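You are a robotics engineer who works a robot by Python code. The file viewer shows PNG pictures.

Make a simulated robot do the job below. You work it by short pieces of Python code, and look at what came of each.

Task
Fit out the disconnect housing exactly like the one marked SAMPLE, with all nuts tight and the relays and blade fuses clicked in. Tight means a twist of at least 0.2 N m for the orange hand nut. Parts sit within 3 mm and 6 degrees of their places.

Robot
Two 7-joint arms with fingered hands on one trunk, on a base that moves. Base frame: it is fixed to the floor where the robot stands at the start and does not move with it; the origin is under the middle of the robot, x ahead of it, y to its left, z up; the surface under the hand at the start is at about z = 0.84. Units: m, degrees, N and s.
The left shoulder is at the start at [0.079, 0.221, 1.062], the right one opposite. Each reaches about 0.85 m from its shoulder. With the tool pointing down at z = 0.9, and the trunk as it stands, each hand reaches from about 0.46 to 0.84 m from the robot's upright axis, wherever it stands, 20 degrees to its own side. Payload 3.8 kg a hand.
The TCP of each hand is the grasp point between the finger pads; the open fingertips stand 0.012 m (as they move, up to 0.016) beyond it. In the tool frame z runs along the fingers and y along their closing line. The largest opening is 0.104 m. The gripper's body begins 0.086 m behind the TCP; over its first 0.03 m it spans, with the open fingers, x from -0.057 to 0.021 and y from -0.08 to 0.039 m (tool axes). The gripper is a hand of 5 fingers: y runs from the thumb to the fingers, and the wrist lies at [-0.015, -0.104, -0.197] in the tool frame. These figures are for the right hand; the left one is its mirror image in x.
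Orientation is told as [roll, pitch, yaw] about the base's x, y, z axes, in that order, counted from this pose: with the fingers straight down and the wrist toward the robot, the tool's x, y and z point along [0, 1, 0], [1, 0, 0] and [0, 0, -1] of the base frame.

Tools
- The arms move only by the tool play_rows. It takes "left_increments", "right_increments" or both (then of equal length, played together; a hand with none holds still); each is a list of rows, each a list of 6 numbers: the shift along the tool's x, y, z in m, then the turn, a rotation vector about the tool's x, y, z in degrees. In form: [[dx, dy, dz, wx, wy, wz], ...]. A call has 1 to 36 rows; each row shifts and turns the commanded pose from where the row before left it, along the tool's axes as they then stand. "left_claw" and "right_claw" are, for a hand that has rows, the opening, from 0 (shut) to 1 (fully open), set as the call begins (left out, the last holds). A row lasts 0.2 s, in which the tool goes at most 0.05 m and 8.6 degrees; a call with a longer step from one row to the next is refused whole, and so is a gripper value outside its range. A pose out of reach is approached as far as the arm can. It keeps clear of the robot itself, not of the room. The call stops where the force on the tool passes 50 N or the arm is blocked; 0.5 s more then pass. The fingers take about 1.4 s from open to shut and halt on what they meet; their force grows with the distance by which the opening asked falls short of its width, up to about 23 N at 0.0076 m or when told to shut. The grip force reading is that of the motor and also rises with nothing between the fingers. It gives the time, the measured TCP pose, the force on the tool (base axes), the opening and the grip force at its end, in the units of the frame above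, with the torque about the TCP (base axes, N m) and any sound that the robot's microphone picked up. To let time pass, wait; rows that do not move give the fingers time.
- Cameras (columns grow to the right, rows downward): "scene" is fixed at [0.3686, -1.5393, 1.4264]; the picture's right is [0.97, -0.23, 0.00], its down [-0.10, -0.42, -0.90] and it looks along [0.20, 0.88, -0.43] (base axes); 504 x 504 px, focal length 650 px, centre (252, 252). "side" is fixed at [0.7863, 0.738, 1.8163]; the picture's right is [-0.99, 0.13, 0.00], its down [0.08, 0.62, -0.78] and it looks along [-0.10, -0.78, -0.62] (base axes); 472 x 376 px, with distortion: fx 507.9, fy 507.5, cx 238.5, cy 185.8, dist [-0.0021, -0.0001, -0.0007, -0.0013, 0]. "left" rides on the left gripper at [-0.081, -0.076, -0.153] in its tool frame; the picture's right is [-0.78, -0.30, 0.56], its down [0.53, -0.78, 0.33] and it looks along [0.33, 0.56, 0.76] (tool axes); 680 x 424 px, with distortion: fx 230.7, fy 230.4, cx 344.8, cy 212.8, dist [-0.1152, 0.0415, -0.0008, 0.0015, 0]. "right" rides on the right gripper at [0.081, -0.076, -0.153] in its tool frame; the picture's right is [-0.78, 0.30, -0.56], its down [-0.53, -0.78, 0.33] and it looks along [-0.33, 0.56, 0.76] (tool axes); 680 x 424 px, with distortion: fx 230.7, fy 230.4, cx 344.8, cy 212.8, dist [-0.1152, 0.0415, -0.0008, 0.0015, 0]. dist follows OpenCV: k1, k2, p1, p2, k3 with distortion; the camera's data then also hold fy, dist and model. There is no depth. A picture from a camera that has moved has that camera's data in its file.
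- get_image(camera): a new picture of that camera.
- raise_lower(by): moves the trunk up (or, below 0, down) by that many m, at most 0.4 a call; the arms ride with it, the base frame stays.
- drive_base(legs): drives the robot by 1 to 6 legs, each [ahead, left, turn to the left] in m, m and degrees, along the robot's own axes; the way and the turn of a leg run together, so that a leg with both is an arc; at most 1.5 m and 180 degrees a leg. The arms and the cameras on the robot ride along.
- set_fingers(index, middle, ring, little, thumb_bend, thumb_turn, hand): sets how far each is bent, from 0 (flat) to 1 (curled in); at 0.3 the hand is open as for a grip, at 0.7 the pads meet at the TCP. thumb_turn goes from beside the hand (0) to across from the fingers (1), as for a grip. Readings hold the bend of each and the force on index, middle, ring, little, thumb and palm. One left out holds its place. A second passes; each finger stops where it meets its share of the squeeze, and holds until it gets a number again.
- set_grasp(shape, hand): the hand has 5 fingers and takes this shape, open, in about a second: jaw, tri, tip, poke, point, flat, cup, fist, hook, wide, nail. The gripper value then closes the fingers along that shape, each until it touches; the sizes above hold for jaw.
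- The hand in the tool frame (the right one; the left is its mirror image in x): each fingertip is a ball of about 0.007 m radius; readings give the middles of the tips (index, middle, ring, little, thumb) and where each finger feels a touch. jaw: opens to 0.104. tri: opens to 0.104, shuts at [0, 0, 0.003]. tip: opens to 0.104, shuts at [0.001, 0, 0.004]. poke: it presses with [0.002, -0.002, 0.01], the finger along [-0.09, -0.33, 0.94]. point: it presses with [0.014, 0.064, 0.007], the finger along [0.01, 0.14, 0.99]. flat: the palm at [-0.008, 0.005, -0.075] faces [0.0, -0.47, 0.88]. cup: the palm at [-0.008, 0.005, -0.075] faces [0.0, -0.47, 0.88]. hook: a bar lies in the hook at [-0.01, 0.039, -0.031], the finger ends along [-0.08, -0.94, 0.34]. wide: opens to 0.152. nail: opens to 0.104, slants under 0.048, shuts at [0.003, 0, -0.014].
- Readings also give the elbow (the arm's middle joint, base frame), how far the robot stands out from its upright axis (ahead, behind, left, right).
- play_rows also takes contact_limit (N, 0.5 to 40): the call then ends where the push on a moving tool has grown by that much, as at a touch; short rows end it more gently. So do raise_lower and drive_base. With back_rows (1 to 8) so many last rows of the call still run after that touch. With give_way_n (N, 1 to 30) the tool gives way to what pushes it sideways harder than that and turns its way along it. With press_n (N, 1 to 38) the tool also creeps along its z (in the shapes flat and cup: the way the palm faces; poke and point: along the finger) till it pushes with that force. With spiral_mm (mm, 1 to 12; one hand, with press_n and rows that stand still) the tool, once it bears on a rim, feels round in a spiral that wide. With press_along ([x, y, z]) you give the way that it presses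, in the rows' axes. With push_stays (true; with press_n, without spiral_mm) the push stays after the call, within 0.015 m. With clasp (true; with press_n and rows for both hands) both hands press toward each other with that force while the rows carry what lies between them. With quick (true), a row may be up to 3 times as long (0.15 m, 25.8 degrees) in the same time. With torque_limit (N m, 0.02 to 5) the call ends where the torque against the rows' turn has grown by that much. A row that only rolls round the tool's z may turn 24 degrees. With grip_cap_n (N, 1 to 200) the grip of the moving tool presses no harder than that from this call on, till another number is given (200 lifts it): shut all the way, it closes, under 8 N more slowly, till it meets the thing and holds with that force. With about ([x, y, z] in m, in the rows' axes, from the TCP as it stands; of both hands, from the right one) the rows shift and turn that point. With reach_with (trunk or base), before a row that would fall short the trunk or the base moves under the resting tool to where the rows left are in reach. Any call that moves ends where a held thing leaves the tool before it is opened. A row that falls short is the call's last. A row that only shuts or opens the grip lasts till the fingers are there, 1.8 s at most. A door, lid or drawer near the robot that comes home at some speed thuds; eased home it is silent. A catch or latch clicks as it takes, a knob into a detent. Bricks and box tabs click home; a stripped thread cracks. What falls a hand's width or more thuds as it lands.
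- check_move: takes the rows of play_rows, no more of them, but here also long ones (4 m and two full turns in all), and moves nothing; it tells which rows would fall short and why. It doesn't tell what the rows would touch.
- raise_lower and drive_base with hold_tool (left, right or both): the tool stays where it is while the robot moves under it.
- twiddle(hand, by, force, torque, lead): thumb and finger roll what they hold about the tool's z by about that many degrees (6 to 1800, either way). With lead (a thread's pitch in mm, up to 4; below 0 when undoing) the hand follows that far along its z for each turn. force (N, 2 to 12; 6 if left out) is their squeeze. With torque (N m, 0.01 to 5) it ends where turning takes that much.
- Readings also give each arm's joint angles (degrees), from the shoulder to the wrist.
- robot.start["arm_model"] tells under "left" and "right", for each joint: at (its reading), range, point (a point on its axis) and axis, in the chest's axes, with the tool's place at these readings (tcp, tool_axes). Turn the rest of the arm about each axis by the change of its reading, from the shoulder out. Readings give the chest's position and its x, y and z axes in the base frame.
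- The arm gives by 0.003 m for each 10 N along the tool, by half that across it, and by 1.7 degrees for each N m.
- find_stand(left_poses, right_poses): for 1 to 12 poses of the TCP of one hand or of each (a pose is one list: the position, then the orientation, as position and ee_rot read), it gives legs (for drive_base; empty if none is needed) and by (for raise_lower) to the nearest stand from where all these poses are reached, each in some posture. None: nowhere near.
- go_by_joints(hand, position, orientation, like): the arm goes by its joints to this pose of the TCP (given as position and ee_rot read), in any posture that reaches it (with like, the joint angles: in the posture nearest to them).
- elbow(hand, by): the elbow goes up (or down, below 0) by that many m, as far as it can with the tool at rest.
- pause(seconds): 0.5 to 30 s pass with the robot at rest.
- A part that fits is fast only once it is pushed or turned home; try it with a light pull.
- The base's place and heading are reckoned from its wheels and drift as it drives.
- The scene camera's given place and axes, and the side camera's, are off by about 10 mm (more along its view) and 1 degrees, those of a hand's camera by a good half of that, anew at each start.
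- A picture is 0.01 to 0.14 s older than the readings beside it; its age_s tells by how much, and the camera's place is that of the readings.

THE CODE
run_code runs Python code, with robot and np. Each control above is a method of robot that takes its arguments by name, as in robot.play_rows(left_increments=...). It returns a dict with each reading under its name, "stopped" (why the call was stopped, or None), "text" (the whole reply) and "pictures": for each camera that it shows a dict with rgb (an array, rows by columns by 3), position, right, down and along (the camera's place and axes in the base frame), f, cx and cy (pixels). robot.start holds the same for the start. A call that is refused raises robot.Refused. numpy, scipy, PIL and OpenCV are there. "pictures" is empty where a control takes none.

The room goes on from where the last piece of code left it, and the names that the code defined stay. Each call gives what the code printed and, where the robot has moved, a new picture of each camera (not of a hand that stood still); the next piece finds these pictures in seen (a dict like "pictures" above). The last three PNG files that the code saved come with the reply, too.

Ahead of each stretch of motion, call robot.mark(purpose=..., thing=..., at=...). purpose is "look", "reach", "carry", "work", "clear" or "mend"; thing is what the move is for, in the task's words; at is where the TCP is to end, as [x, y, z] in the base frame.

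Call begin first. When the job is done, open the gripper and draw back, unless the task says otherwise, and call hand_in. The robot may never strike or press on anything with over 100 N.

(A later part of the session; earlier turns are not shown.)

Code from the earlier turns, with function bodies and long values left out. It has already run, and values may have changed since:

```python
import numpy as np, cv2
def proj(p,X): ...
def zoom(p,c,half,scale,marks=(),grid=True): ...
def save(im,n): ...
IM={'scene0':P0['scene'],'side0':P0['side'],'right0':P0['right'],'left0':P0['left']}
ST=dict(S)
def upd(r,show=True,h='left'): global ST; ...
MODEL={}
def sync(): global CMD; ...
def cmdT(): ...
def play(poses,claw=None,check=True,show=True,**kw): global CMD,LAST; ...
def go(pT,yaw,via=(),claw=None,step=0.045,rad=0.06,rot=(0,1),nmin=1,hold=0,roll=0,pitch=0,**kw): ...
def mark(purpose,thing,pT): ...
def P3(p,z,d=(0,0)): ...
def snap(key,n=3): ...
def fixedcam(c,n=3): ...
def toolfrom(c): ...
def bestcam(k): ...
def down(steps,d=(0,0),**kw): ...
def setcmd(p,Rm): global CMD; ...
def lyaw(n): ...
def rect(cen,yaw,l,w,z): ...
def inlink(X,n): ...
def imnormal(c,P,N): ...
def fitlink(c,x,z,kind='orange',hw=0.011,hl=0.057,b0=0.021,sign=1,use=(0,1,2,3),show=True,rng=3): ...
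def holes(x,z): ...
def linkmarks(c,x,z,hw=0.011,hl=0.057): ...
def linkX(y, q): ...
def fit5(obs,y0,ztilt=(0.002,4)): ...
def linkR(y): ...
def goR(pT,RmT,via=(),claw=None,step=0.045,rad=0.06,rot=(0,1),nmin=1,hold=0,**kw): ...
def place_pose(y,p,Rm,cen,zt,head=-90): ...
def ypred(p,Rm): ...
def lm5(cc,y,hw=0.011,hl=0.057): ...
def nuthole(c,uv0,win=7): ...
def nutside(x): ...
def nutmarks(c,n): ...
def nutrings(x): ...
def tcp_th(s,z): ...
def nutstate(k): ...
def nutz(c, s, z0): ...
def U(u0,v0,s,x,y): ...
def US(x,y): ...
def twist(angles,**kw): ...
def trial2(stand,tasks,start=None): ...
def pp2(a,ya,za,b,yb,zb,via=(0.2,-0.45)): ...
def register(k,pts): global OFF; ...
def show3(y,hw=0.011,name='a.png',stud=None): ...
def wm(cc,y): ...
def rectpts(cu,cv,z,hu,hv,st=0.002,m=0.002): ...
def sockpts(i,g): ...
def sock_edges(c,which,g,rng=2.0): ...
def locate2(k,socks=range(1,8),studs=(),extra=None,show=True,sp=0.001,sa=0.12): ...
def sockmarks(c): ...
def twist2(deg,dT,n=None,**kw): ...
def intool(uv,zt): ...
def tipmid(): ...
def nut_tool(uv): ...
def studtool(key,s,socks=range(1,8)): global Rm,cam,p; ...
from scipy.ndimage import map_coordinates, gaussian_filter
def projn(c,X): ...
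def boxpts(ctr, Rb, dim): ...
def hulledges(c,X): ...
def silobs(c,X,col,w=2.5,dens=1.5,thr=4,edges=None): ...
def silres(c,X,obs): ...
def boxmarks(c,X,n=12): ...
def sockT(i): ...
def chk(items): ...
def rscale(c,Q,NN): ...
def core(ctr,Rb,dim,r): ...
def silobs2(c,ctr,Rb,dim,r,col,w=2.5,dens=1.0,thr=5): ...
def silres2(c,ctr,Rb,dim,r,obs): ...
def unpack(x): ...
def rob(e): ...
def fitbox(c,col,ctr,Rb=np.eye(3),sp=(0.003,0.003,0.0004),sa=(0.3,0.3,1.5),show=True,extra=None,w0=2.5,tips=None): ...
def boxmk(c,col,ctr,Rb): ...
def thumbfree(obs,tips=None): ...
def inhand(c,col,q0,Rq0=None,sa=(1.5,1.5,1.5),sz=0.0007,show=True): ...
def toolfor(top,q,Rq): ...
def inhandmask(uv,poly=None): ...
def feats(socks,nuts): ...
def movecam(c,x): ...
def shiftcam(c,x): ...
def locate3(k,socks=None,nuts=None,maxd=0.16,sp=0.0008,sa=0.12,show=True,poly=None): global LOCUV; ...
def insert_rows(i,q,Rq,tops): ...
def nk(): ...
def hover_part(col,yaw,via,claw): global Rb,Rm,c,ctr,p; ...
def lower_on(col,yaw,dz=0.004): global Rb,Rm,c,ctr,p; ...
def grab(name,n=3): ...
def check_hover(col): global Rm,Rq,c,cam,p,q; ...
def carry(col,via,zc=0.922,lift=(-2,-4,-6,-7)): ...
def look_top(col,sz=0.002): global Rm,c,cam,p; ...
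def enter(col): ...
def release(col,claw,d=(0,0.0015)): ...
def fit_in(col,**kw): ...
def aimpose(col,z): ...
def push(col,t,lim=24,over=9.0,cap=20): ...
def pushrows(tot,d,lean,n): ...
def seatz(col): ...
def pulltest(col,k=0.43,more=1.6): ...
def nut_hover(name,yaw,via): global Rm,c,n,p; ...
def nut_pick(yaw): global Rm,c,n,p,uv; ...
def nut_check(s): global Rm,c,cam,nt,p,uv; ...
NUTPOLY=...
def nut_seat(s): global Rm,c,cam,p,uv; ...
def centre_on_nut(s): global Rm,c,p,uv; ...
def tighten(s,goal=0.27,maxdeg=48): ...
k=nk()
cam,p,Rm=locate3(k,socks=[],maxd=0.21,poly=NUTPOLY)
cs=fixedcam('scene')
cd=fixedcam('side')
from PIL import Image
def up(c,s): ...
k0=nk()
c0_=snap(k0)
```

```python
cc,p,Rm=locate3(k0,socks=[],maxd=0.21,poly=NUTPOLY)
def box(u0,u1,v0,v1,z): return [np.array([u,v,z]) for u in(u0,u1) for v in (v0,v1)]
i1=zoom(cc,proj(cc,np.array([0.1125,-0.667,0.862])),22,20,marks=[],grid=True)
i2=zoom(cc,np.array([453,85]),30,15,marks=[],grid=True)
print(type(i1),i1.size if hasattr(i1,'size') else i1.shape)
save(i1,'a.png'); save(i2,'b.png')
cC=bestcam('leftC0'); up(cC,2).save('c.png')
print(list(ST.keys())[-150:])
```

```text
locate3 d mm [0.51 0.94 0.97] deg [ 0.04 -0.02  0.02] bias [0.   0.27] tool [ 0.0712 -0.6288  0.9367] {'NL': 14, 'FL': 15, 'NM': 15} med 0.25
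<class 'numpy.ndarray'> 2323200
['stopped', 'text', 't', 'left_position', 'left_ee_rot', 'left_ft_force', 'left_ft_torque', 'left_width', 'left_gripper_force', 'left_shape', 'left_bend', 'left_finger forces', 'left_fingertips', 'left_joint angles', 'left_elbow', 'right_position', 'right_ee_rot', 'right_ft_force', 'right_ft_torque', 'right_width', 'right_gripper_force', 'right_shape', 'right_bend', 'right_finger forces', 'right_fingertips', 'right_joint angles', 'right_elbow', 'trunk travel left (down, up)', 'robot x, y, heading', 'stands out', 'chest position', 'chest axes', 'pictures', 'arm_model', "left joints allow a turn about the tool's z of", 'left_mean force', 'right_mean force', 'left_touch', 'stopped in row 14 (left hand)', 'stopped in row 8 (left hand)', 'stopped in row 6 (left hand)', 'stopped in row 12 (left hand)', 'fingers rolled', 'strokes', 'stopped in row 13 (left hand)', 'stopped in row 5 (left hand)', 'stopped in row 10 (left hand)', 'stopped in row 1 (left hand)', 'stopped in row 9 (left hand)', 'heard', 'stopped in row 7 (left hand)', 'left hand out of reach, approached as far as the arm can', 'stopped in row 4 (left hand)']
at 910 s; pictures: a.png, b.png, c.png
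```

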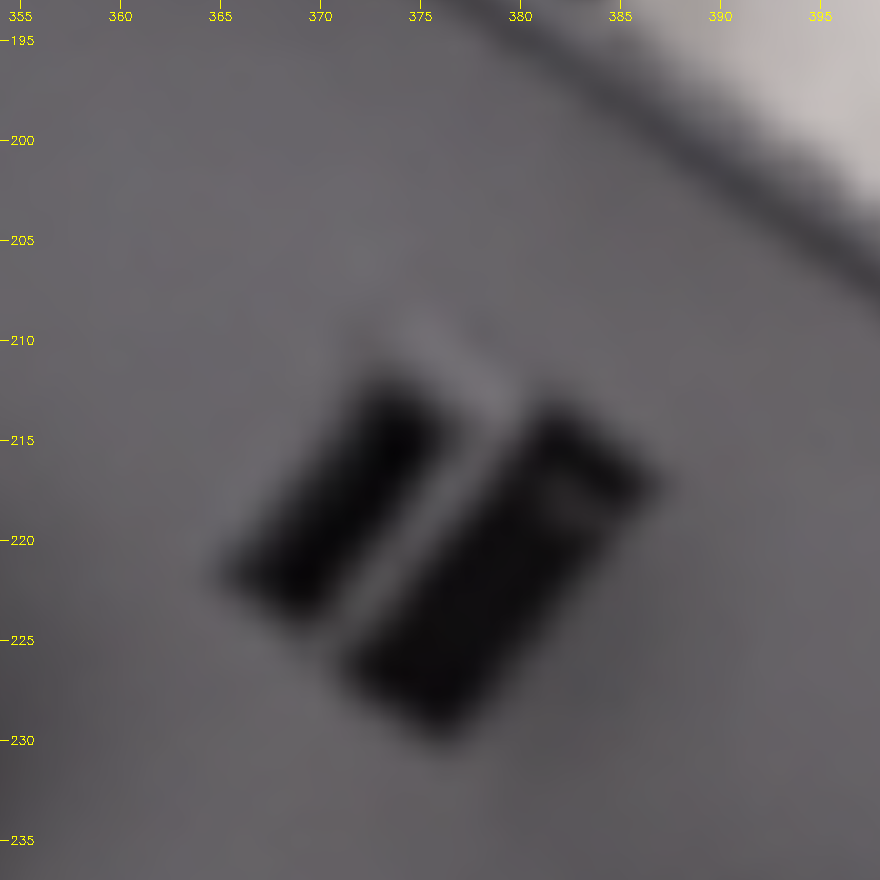

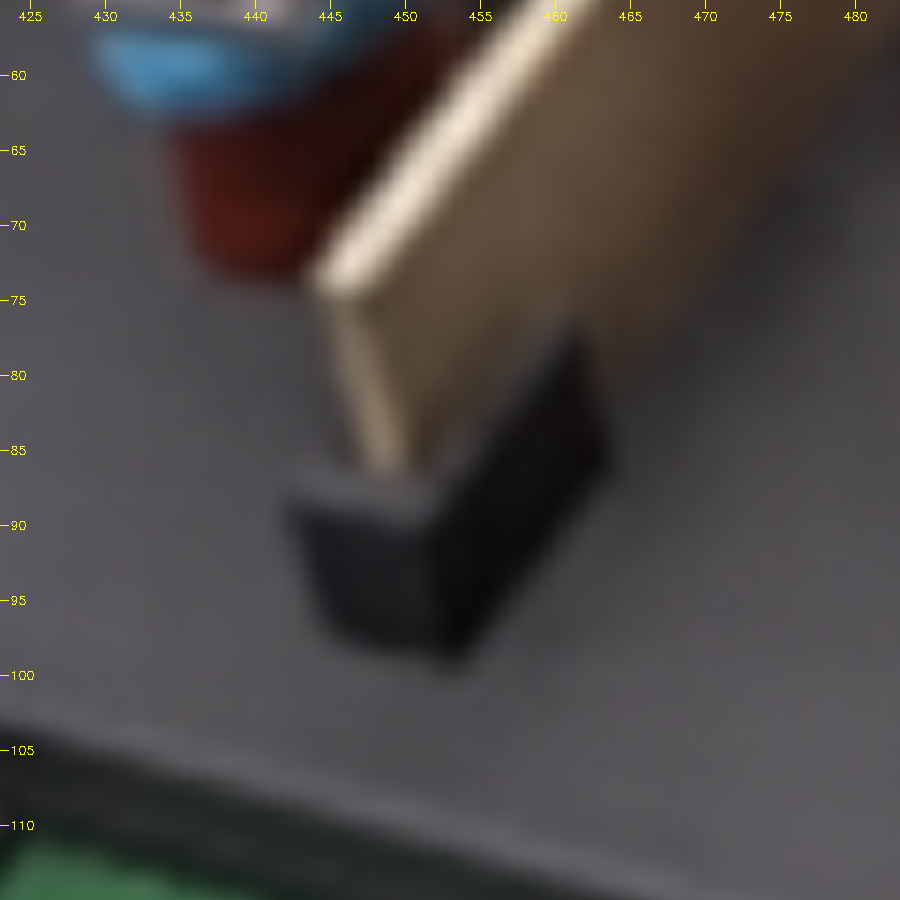

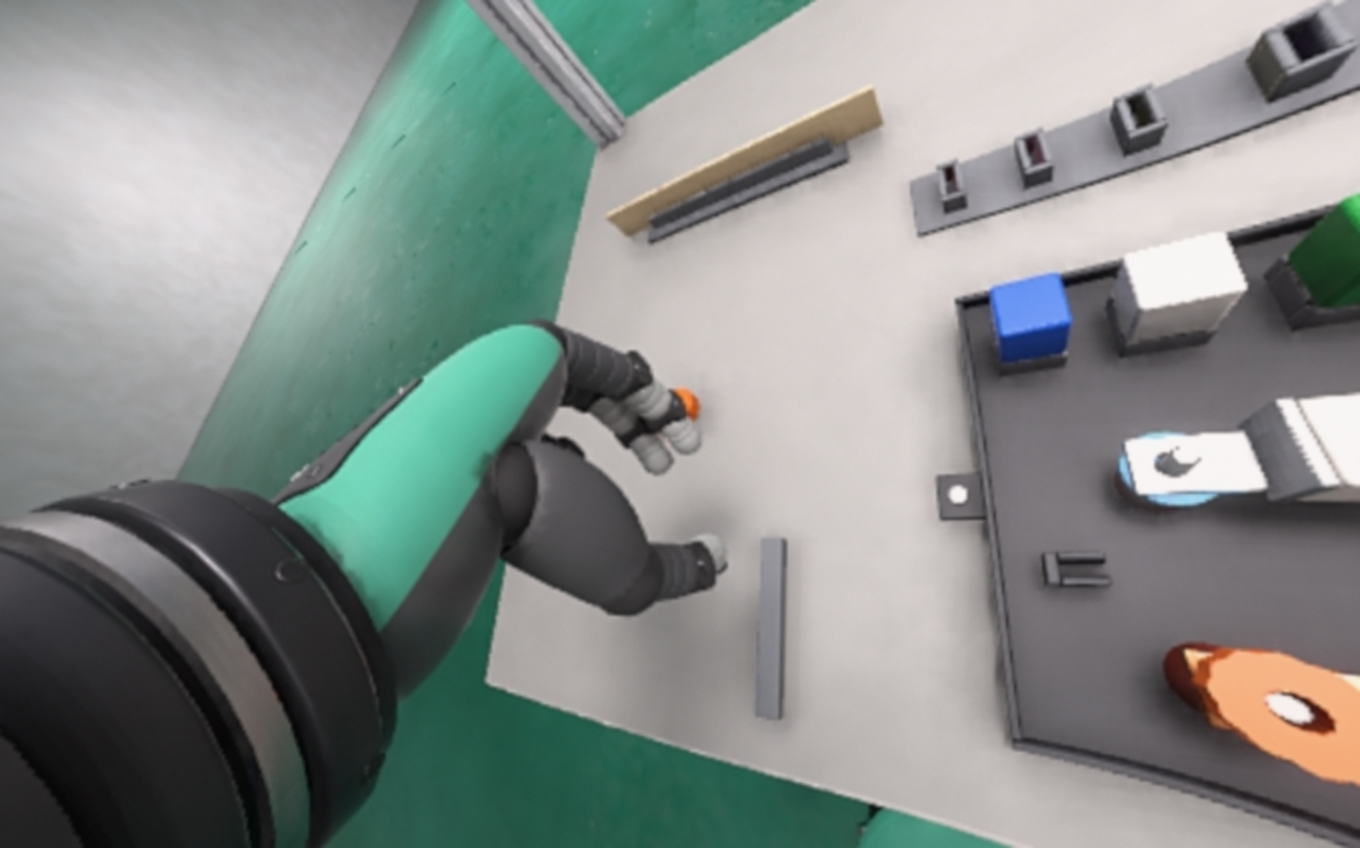

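```python
cand=[n for n,v in globals().items() if isinstance(v,dict) and 'leftC0' in v]
print(cand)
D_=globals()[cand[0]]
rows=[]
for k in D_:
    if not str(k).startswith('left'): continue
    try: c=bestcam(k)
    except Exception as e: continue
    out=[k]
    for nm,X in (('L',[0.1125,-0.415,0.863]),('R',[0.1125,-0.661,0.863])):
        X=np.array(X); d=X-c['position']; zc=d@c['along']
        q=proj(c,X) if zc>0.03 else np.array([-1,-1])
        ok=(15<q[0]<665 and 15<q[1]<410 and not inhandmask(q,NUTPOLY))
        out+= [nm, round(float(np.linalg.norm(d)),3) if ok else None, q.round(0).tolist() if ok else None, (d/np.linalg.norm(d)).round(2).tolist() if ok else None]
    if (out[2] and out[2]<0.235) or (out[6] and out[6]<0.235): print(out)
```

```text
['IM', 'STAND', 'POSE']
['leftA4', 'L', 0.217, [376.0, 308.0], [0.37, 0.25, -0.89], 'R', 0.285, [494.0, 74.0], [0.28, -0.67, -0.68]]
['leftA5', 'L', 0.207, [373.0, 311.0], [0.38, 0.27, -0.89], 'R', 0.276, [495.0, 66.0], [0.28, -0.69, -0.67]]
['leftA6', 'L', 0.19, [361.0, 311.0], [0.41, 0.29, -0.86], 'R', 0.264, [494.0, 47.0], [0.3, -0.72, -0.62]]
['leftB4', 'L', 0.322, [264.0, 348.0], [0.14, 0.77, -0.62], 'R', 0.206, [464.0, 251.0], [0.22, 0.01, -0.97]]
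['leftB5', 'L', 0.32, [260.0, 352.0], [0.14, 0.78, -0.61], 'R', 0.2, [462.0, 253.0], [0.22, 0.02, -0.97]]
['leftB6', 'L', 0.306, [243.0, 354.0], [0.15, 0.81, -0.56], 'R', 0.178, [459.0, 247.0], [0.25, 0.01, -0.97]]
['leftB10', 'L', 0.266, [324.0, 323.0], [0.17, 0.6, -0.78], 'R', 0.229, [579.0, 195.0], [0.2, -0.37, -0.91]]
['leftB11', 'L', 0.262, [319.0, 325.0], [0.15, 0.62, -0.77], 'R', 0.221, [587.0, 200.0], [0.18, -0.37, -0.91]]
['leftB12', 'L', 0.249, [307.0, 326.0], [0.16, 0.66, -0.74], 'R', 0.205, [595.0, 188.0], [0.2, -0.4, -0.89]]
['leftB16', 'L', None, None, None, 'R', 0.229, [421.0, 184.0], [0.52, 0.01, -0.86]]
['leftB17', 'L', None, None, None, 'R', 0.214, [415.0, 175.0], [0.56, 0.01, -0.83]]
['leftB24', 'L', 0.357, [247.0, 373.0], [0.15, 0.81, -0.57], 'R', 0.214, [416.0, 274.0], [0.24, 0.2, -0.95]]
['leftB25', 'L', 0.352, [241.0, 375.0], [0.15, 0.82, -0.55], 'R', 0.206, [413.0, 273.0], [0.25, 0.2, -0.95]]
['leftB26', 'L', 0.347, [235.0, 376.0], [0.15, 0.83, -0.54], 'R', 0.198, [410.0, 272.0], [0.26, 0.21, -0.94]]
['leftB27', 'L', 0.345, [234.0, 375.0], [0.15, 0.83, -0.53], 'R', 0.196, [410.0, 270.0], [0.27, 0.21, -0.94]]
['leftB33', 'L', None, None, None, 'R', 0.233, [386.0, 210.0], [0.46, 0.26, -0.85]]
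['leftB34', 'L', None, None, None, 'R', 0.224, [380.0, 206.0], [0.48, 0.27, -0.83]]
['leftB35', 'L', None, None, None, 'R', 0.224, [381.0, 206.0], [0.48, 0.27, -0.83]]
['leftB36', 'L', None, None, None, 'R', 0.224, [381.0, 207.0], [0.48, 0.27, -0.83]]
['leftB37', 'L', None, None, None, 'R', 0.223, [377.0, 204.0], [0.51, 0.25, -0.82]]
['leftB38', 'L', None, None, None, 'R', 0.23, [365.0, 205.0], [0.58, 0.15, -0.8]]
['leftB46', 'L', 0.297, [286.0, 321.0], [0.11, 0.72, -0.68], 'R', 0.208, [525.0, 246.0], [0.16, -0.16, -0.97]]
['leftB47', 'L', 0.294, [282.0, 322.0], [0.11, 0.73, -0.67], 'R', 0.202, [523.0, 245.0], [0.16, -0.15, -0.98]]
['leftB48', 'L', 0.293, [280.0, 321.0], [0.12, 0.74, -0.67], 'R', 0.2, [523.0, 243.0], [0.17, -0.15, -0.97]]
['leftB49', 'L', 0.287, [274.0, 322.0], [0.11, 0.75, -0.65], 'R', 0.192, [524.0, 242.0], [0.17, -0.16, -0.97]]
['leftB50', 'L', 0.186, [520.0, 343.0], [0.06, 0.09, -0.99], 'R', None, None, None]
['leftB51', 'L', 0.3, [288.0, 323.0], [0.11, 0.71, -0.69], 'R', 0.212, [525.0, 252.0], [0.15, -0.15, -0.98]]
['leftB52', 'L', 0.286, [272.0, 322.0], [0.12, 0.76, -0.64], 'R', 0.188, [524.0, 242.0], [0.18, -0.15, -0.97]]
['leftB53', 'L', 0.271, [283.0, 351.0], [0.2, 0.71, -0.67], 'R', 0.197, [510.0, 195.0], [0.28, -0.27, -0.92]]
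['leftB54', 'L', 0.26, [298.0, 376.0], [0.26, 0.66, -0.7], 'R', 0.207, [486.0, 167.0], [0.33, -0.35, -0.88]]
['leftB55', 'L', 0.249, [315.0, 393.0], [0.3, 0.62, -0.73], 'R', 0.217, [465.0, 150.0], [0.35, -0.43, -0.84]]
['leftB63', 'L', None, None, None, 'R', 0.203, [481.0, 199.0], [-0.15, -0.4, -0.91]]
['leftB64', 'L', None, None, None, 'R', 0.196, [476.0, 190.0], [-0.15, -0.4, -0.9]]
['leftB65', 'L', None, None, None, 'R', 0.191, [478.0, 188.0], [-0.16, -0.41, -0.9]]
['leftB66', 'L', None, None, None, 'R', 0.188, [475.0, 187.0], [-0.15, -0.43, -0.89]]
['leftB67', 'L', None, None, None, 'R', 0.189, [475.0, 188.0], [-0.16, -0.41, -0.9]]
['leftB68', 'L', None, None, None, 'R', 0.19, [475.0, 186.0], [-0.16, -0.42, -0.9]]
['leftB74', 'L', None, None, None, 'R', 0.221, [457.0, 169.0], [-0.14, -0.5, -0.86]]
['leftB75', 'L', None, None, None, 'R', 0.214, [456.0, 161.0], [-0.14, -0.51, -0.85]]
['leftB76', 'L', None, None, None, 'R', 0.205, [454.0, 159.0], [-0.14, -0.53, -0.84]]
['leftB77', 'L', None, None, None, 'R', 0.206, [452.0, 157.0], [-0.14, -0.53, -0.84]]
['leftB81', 'L', None, None, None, 'R', 0.233, [432.0, 135.0], [-0.13, -0.63, -0.77]]
['leftB82', 'L', None, None, None, 'R', 0.228, [429.0, 131.0], [-0.13, -0.65, -0.75]]
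['leftB83', 'L', None, None, None, 'R', 0.229, [429.0, 131.0], [-0.13, -0.64, -0.75]]
['leftB92', 'L', 0.212, [418.0, 389.0], [-0.15, 0.38, -0.91], 'R', None, None, None]
['leftB93', 'L', 0.202, [412.0, 398.0], [-0.16, 0.4, -0.9], 'R', None, None, None]
['leftB94', 'L', 0.202, [411.0, 398.0], [-0.16, 0.41, -0.9], 'R', None, None, None]
['leftB95', 'L', 0.197, [407.0, 401.0], [-0.16, 0.43, -0.89], 'R', None, None, None]
['leftB96', 'L', 0.197, [407.0, 399.0], [-0.16, 0.43, -0.89], 'R', None, None, None]
['leftB97', 'L', 0.198, [407.0, 399.0], [-0.16, 0.43, -0.89], 'R', None, None, None]
['leftB101', 'L', 0.231, [357.0, 409.0], [-0.14, 0.58, -0.8], 'R', None, None, None]
['leftB121', 'L', 0.224, [338.0, 303.0], [0.17, 0.55, -0.81], 'R', None, None, None]
['leftB122', 'L', 0.219, [346.0, 308.0], [0.24, 0.5, -0.83], 'R', 0.235, [661.0, 110.0], [0.23, -0.58, -0.78]]
['leftB127', 'L', None, None, None, 'R', 0.229, [486.0, 177.0], [0.44, -0.11, -0.89]]
['leftB128', 'L', None, None, None, 'R', 0.214, [483.0, 167.0], [0.47, -0.12, -0.87]]
['leftB129', 'L', None, None, None, 'R', 0.211, [481.0, 165.0], [0.48, -0.12, -0.87]]
['leftB130', 'L', None, None, None, 'R', 0.211, [482.0, 165.0], [0.48, -0.12, -0.87]]
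['leftB131', 'L', None, None, None, 'R', 0.211, [482.0, 165.0], [0.48, -0.12, -0.87]]
['leftB132', 'L', None, None, None, 'R', 0.208, [479.0, 164.0], [0.49, -0.11, -0.86]]
['leftB133', 'L', None, None, None, 'R', 0.223, [452.0, 143.0], [0.56, -0.19, -0.81]]
['leftB137', 'L', None, None, None, 'R', 0.222, [376.0, 206.0], [0.51, 0.25, -0.83]]
['leftB138', 'L', None, None, None, 'R', 0.225, [373.0, 206.0], [0.51, 0.26, -0.82]]
['leftB139', 'L', None, None, None, 'R', 0.231, [363.0, 204.0], [0.59, 0.15, -0.79]]
at 910 s; pictures: none, as the robot has not moved
```

```python
import cv2
def rectg(c,ctr,hu,hv,z,res=0.0001,gain=2.0):
    us=np.arange(hu,-hu-1e-9,-res)+ctr[0]; vs=np.arange(hv,-hv-1e-9,-res)+ctr[1]
    U,V=np.meshgrid(us,vs,indexing='ij'); X=np.c_[U.ravel(),V.ravel(),np.full(U.size,z)]
    q=projn(c,X); img=c['rgb'].astype(float)
    out=np.stack([map_coordinates(img[...,i],[q[:,1],q[:,0]],order=3,mode='nearest') for i in range(3)],-1).reshape(*U.shape,3)
    out=np.clip(out*gain,0,255).astype(np.uint8).copy()
    for du in np.arange(-hu,hu+1e-9,0.005):
        y=int(round((hu-du)/res)); cv2.line(out,(0,y),(6,y),(255,255,0),1)
    y=int(round(hu/res)); cv2.line(out,(0,y),(out.shape[1],y),(255,0,0),1)
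    for dv in np.arange(-hv,hv+1e-9,0.005):
        x=int(round((hv-dv)/res)); cv2.line(out,(x,0),(x,6),(255,255,0),1)
    x=int(round(hv/res)); cv2.line(out,(x,0),(x,out.shape[0]),(255,0,0),1)
    return out
def lab(im,t): cv2.putText(im,t,(10,im.shape[0]-8),0,0.5,(0,255,0),1); return im
zg=0.865
L_=[lab(rectg(bestcam(k),(0.1125,-0.415),0.015,0.02,zg),k) for k in ['leftC0','leftB50','leftA6','leftB93','leftB97','leftB121','leftB122','leftB12']]
R_=[lab(rectg(bestcam(k),(0.1125,-0.661),0.015,0.02,zg),k) for k in ['leftB6','leftB27','leftB49','leftB52','leftB66','leftB68','leftB132','leftB142']]
save(np.vstack([np.hstack(L_[:4]),np.hstack(L_[4:]),np.hstack(R_[:4]),np.hstack(R_[4:])]),'a.png')
```

```text
at 910 s; pictures: a.png
```

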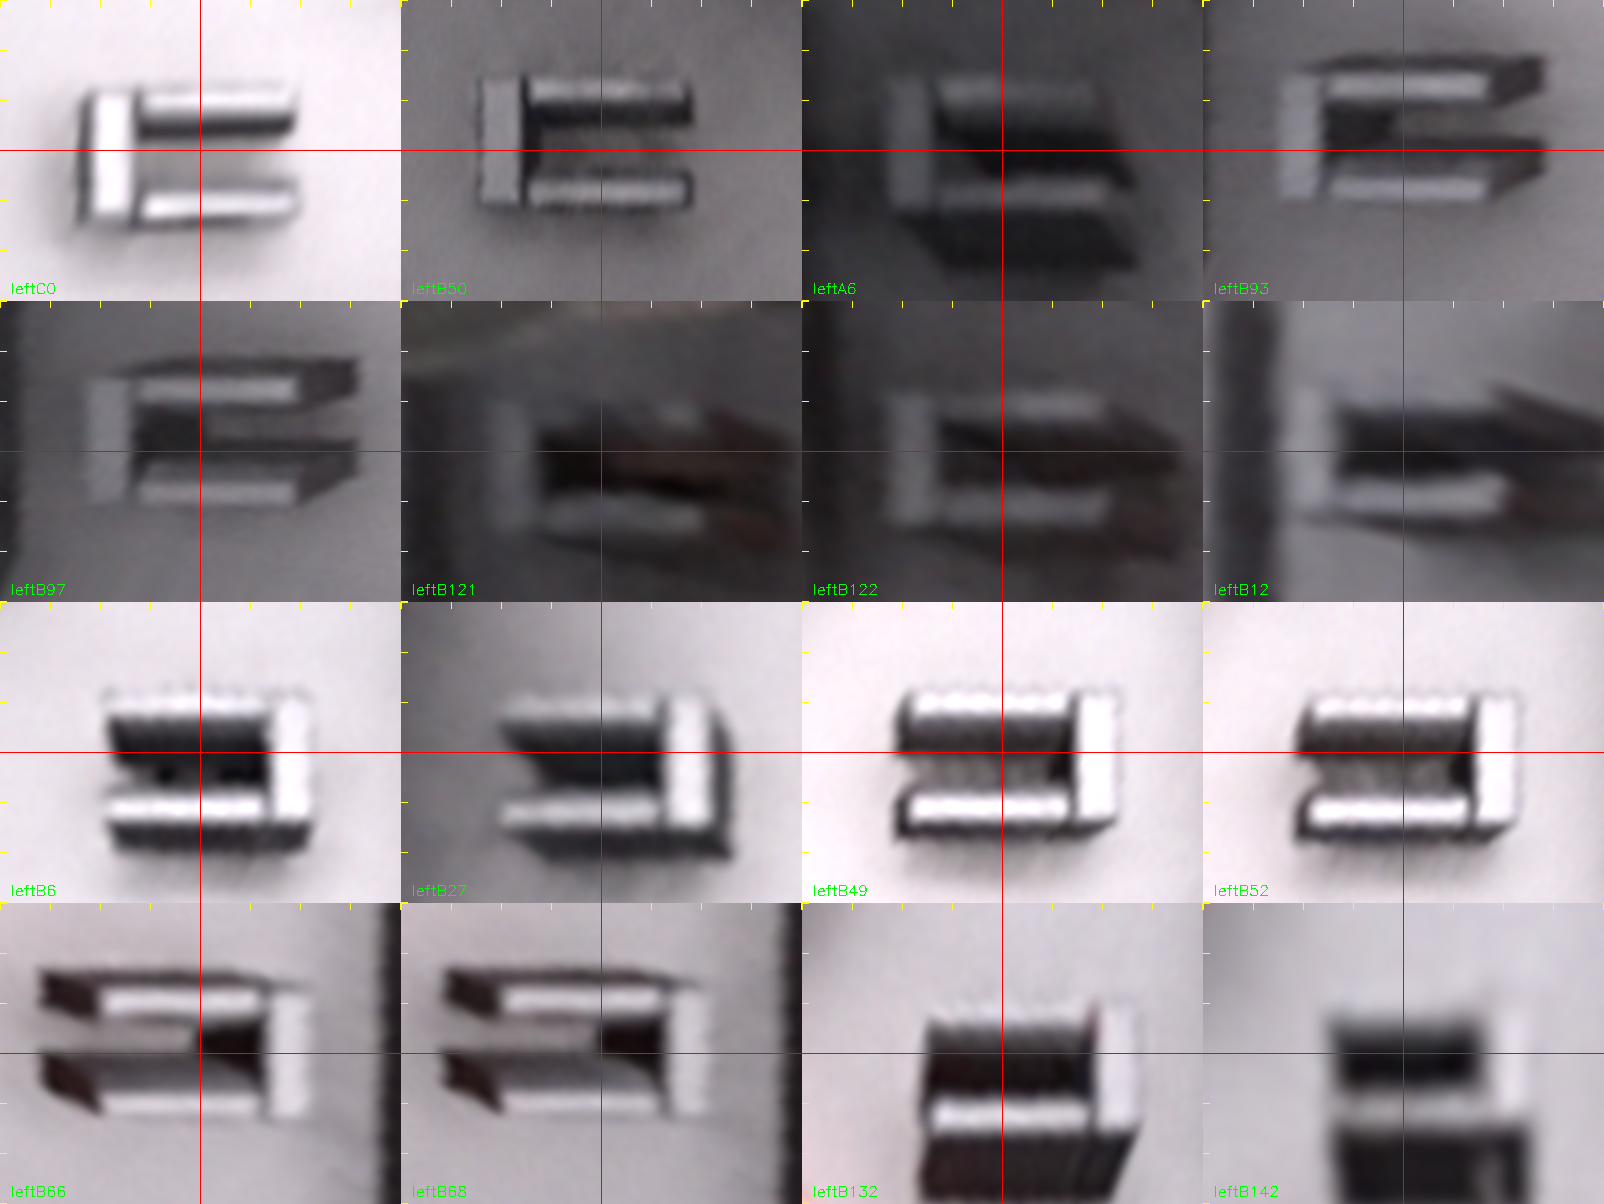

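```python
A=[lab(rectg(bestcam(k),(0.112,-0.583),0.06,0.06,0.889,res=0.0002,gain=1.2),k) for k in ['leftB121','leftB122','leftB101']]
Bm=[lab(rectg(bestcam(k),(0.112,-0.583),0.06,0.06,0.878,res=0.0002,gain=1.2),k) for k in ['leftB121','leftB122','leftB101']]
save(np.vstack([np.hstack(A),np.hstack(Bm)]),'a.png')
for k in IM:
    if not str(k).startswith('left'): continue
    try: c=bestcam(k)
    except Exception as e: continue
    out=[k]
    for nm,X in (('L',[0.4405,-0.099,0.878]),('R',[0.4405,-0.358,0.878])):
        X=np.array(X); d=X-c['position']; zc=d@c['along']
        q=proj(c,X) if zc>0.03 else np.array([-1,-1])
        ok=(10<q[0]<670 and 10<q[1]<414 and not inhandmask(q,NUTPOLY))
        out+= [nm, round(float(np.linalg.norm(d)),3) if ok else None, q.round(0).tolist() if ok else None]
    if (out[2] and out[2]<0.33) or (out[5] and out[5]<0.26): print(out)
```

```text
['leftB1', 'L', 0.149, [511.0, 334.0], 'R', None, None]
['leftB2', 'L', 0.128, [514.0, 343.0], 'R', None, None]
['leftB3', 'L', 0.128, [513.0, 343.0], 'R', None, None]
['leftB7', 'L', None, None, 'R', 0.188, [497.0, 166.0]]
['leftB8', 'L', None, None, 'R', 0.164, [490.0, 139.0]]
['leftB9', 'L', None, None, 'R', 0.164, [491.0, 140.0]]
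['leftB19', 'L', None, None, 'R', 0.163, [389.0, 368.0]]
['leftB20', 'L', None, None, 'R', 0.151, [375.0, 375.0]]
['leftB21', 'L', None, None, 'R', 0.15, [374.0, 371.0]]
['leftB22', 'L', None, None, 'R', 0.177, [329.0, 345.0]]
['leftB23', 'L', None, None, 'R', 0.177, [329.0, 345.0]]
['leftB60', 'L', None, None, 'R', 0.241, [297.0, 382.0]]
['leftB61', 'L', None, None, 'R', 0.231, [280.0, 383.0]]
['leftB62', 'L', None, None, 'R', 0.245, [303.0, 375.0]]
['leftB78', 'L', None, None, 'R', 0.245, [290.0, 325.0]]
['leftB79', 'L', None, None, 'R', 0.235, [274.0, 327.0]]
at 910 s; pictures: a.png
```

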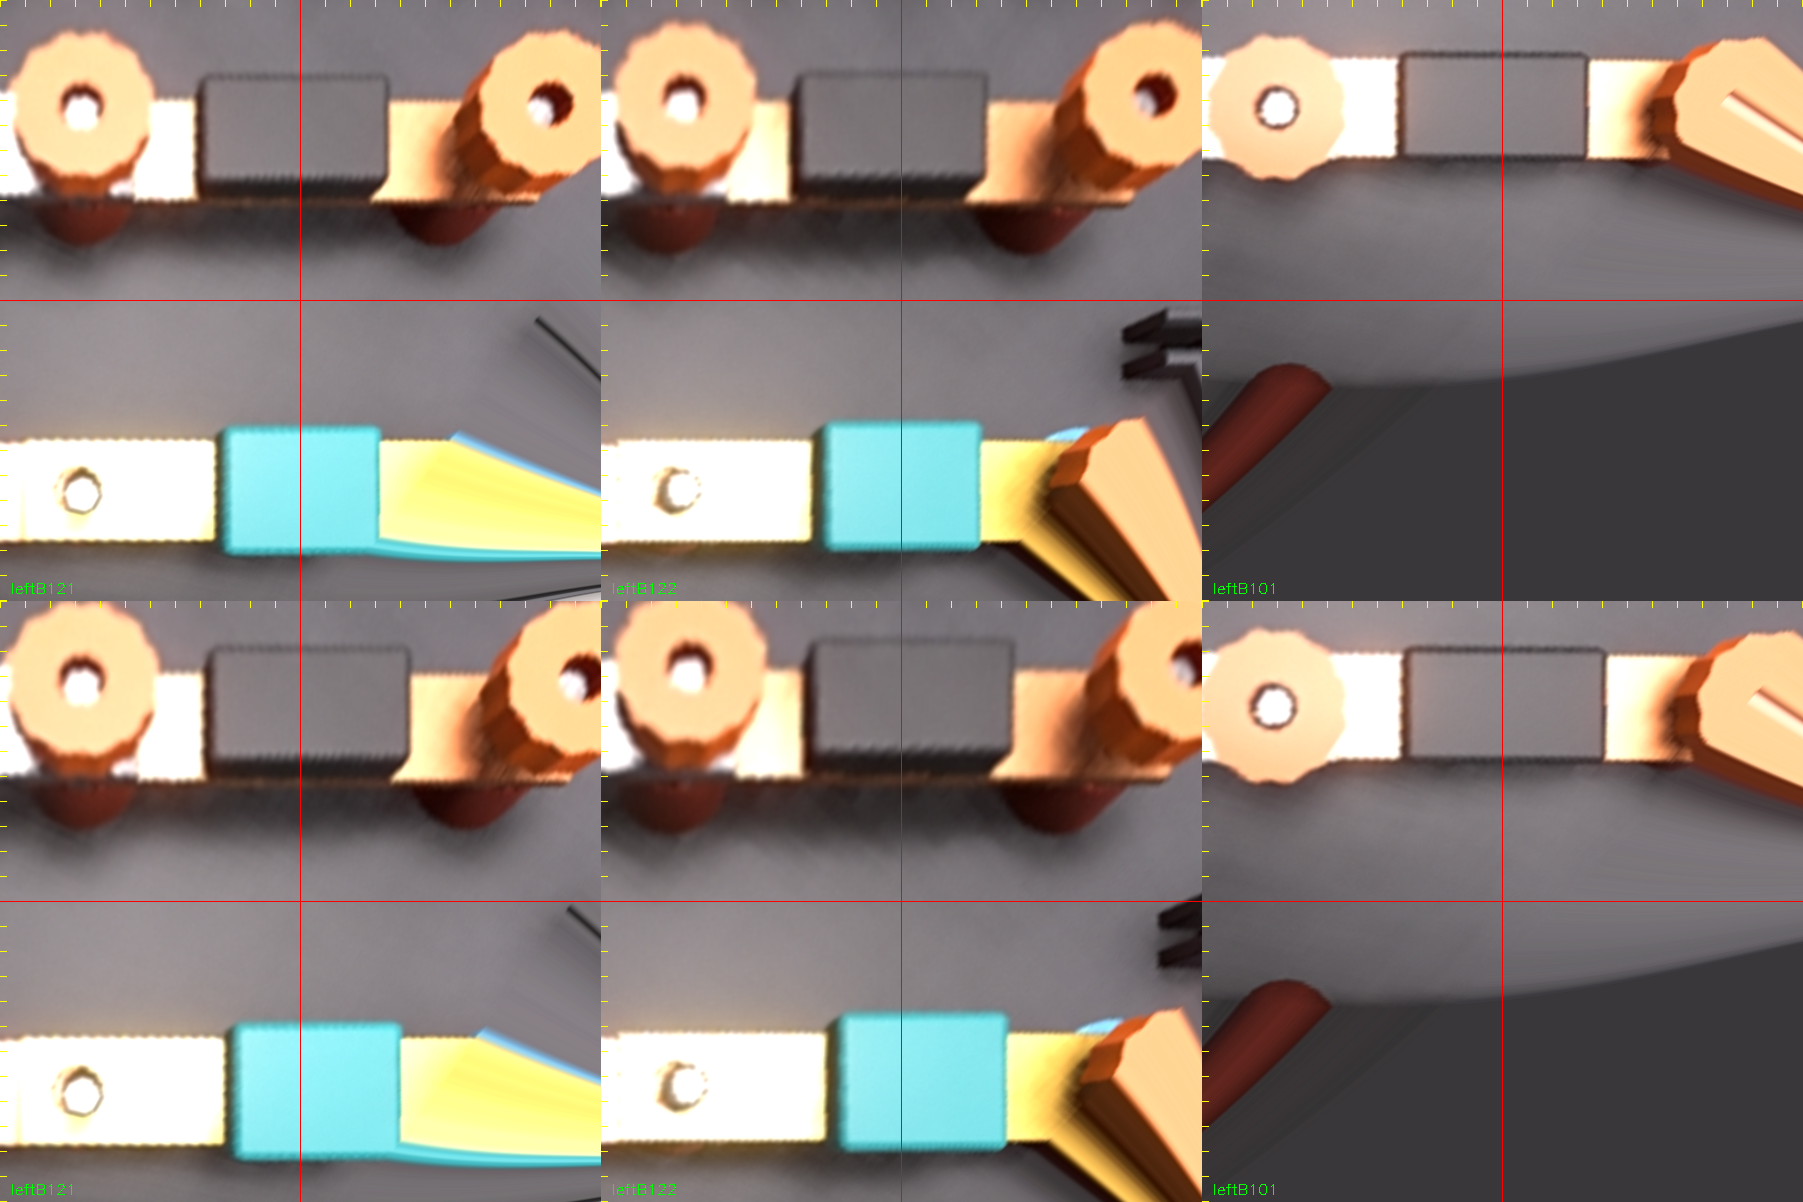

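```python
setcmd(p,Rm)
GB=np.array([0.4405,-0.2655])
print(chk([(GB,0.95,0),(GB,0.882,0),(GB,0.93,0),((0.1125,-0.575),0.94,0),((0.1125,-0.575),0.885,0)]))
mark('reach','barrier',P3(GB,0.882))
upd(robot.set_grasp(shape='tri',hand='left'))
setcmd(p,Rm)
r=go(P3(GB,0.903),0,via=[np.array([0.16,-0.54,0.955]),np.array([0.40,-0.305,0.95])],claw=0.26,rot=(0,0.8))
k1=nk(); c1=snap(k1); print(k1,toolfrom(c1)[0].round(4),cmdT())
up(c1,2).save('a.png')
```

```text
ok
t 911.0 stop: None | T [ 0.0709 -0.6291  0.9366] rpy [ -0.7  -0.1 -23. ] F [ 0.4 -0.4  0.3] M [-0.01 -0.02 -0.03] w 0.0915 g 0.2 ff [0.0, 0.0, 0.1, 0.0, 0.0, 0.0]
t 914.4 stop: None | T [ 0.4395 -0.2663  0.9028] rpy [ 0.  -0.2  0.1] F [-0.2 -0.5 -0.5] M [-0.01  0.01 -0.02] w 0.0284 g 0.1 ff [0.0, 0.1, 0.0, 0.1, 0.1, 0.0]
    {"left joints allow a turn about the tool's z of": [20.0, -20.0]}
    meas-cmd mm [-1.  -0.8 -0.2] deg [-0.04 -0.2   0.11] elbow z 1.0799 q [108, 35, -91, 33, 77, -59, 23]
leftB143 [ 0.4383 -0.265   0.9027] (array([ 0.4405, -0.2655,  0.903 ]), array([ 0.,  0., -0.]))
at 914 s; pictures: scene, left, side, a.png
```

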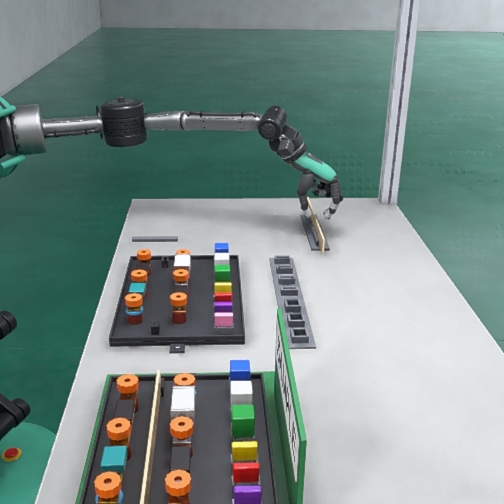

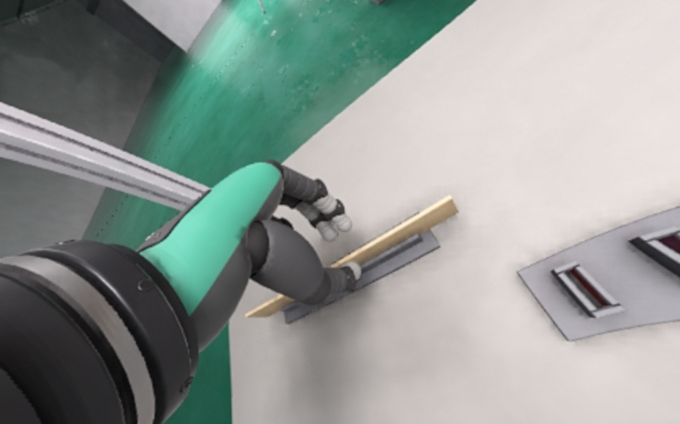

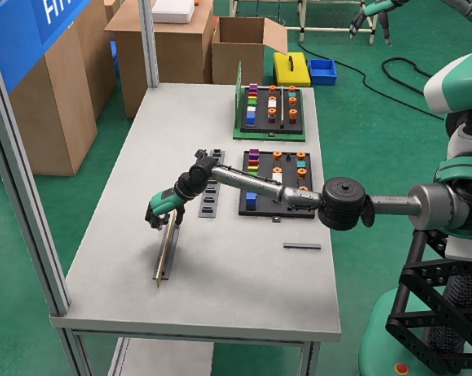

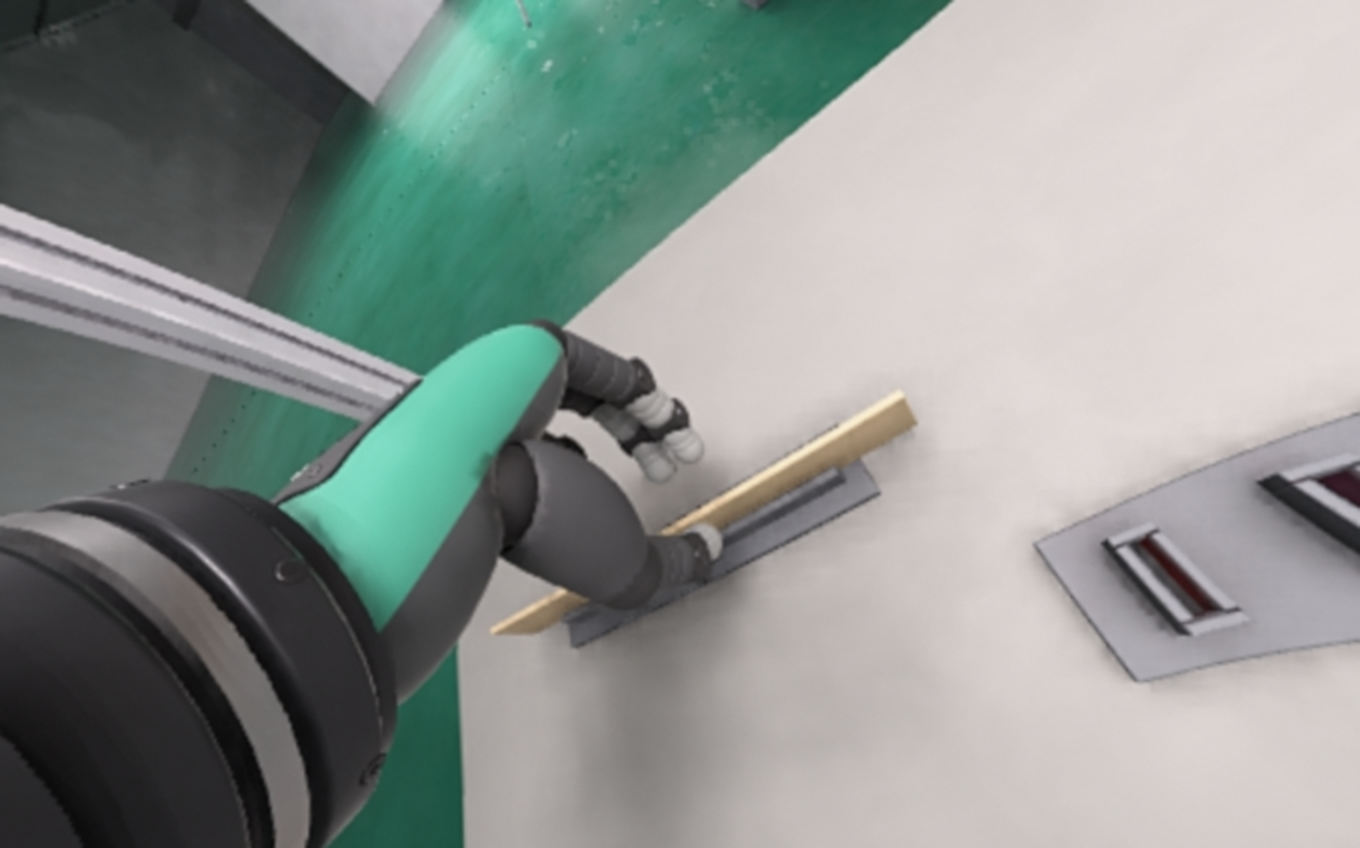

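```python
from scipy.spatial.transform import Rotation as Rot_
BD=[0.003,0.258,0.032]   # thickness, length, height
def barR(x): return Rot_.from_euler('xyz',x[3:6],degrees=True).as_matrix()
def barpt(x,loc,dim=None):
    dim=np.array(BD if dim is None else dim); return x[:3]+(barR(x)@(np.atleast_2d(loc)*dim).T).T   # loc: (±.5,±.5,0..-1), origin top centre
def baredges(x,c,dim=None):
    """silhouette edges as (a,b) in loc coords"""
    C=np.array([[a,b,z] for a in(-.5,.5) for b in(-.5,.5) for z in(-1,0)]); E=[]
    dimv=np.array(BD if dim is None else dim); cl=(barR(x).T@(c['position']-x[:3]))/dimv
    def vis(ax,val): 
        mid=[0,0,-.5][ax]; return (cl[ax]-val)*(val-mid)>0
    for i in range(8):
        for j in range(i+1,8):
            df=np.nonzero(C[i]!=C[j])[0]
            if len(df)==1:
                o=[a for a in range(3) if a!=df[0]]; vs=[vis(a,C[i][a]) for a in o]
                if vs[0] or vs[1]: E.append((C[i],C[j],vs[0]!=vs[1]))
    return E
def drawbar(c,x,ctr,half,scale,dim=None):
    im=zoom(c,np.array(ctr),half,scale,marks=[],grid=False).copy()
    o=np.round(ctr).astype(int)-half
    for a,b,s in baredges(x,c,dim):
        t=np.linspace(0,1,200)[:,None]; q=(projn(c,barpt(x,a+(b-a)*t,dim))-o+0.5)*scale
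        cv2.polylines(im,[np.round(q*8).astype(np.int32)],False,(255,0,0) if s else (0,0,255),1,cv2.LINE_AA,3)
    return im
xb=np.array([0.4405,-0.2285,0.8786,0,0,0.])
save(np.hstack([drawbar(c1,xb,(445,208),22,20),drawbar(c1,xb,(262,308),22,20)]),'a.png')
save(np.hstack([zoom(c1,np.array((445,208)),22,20),zoom(c1,np.array((262,308)),22,20)]),'b.png')
```

```text
at 914 s; pictures: a.png, b.png
```

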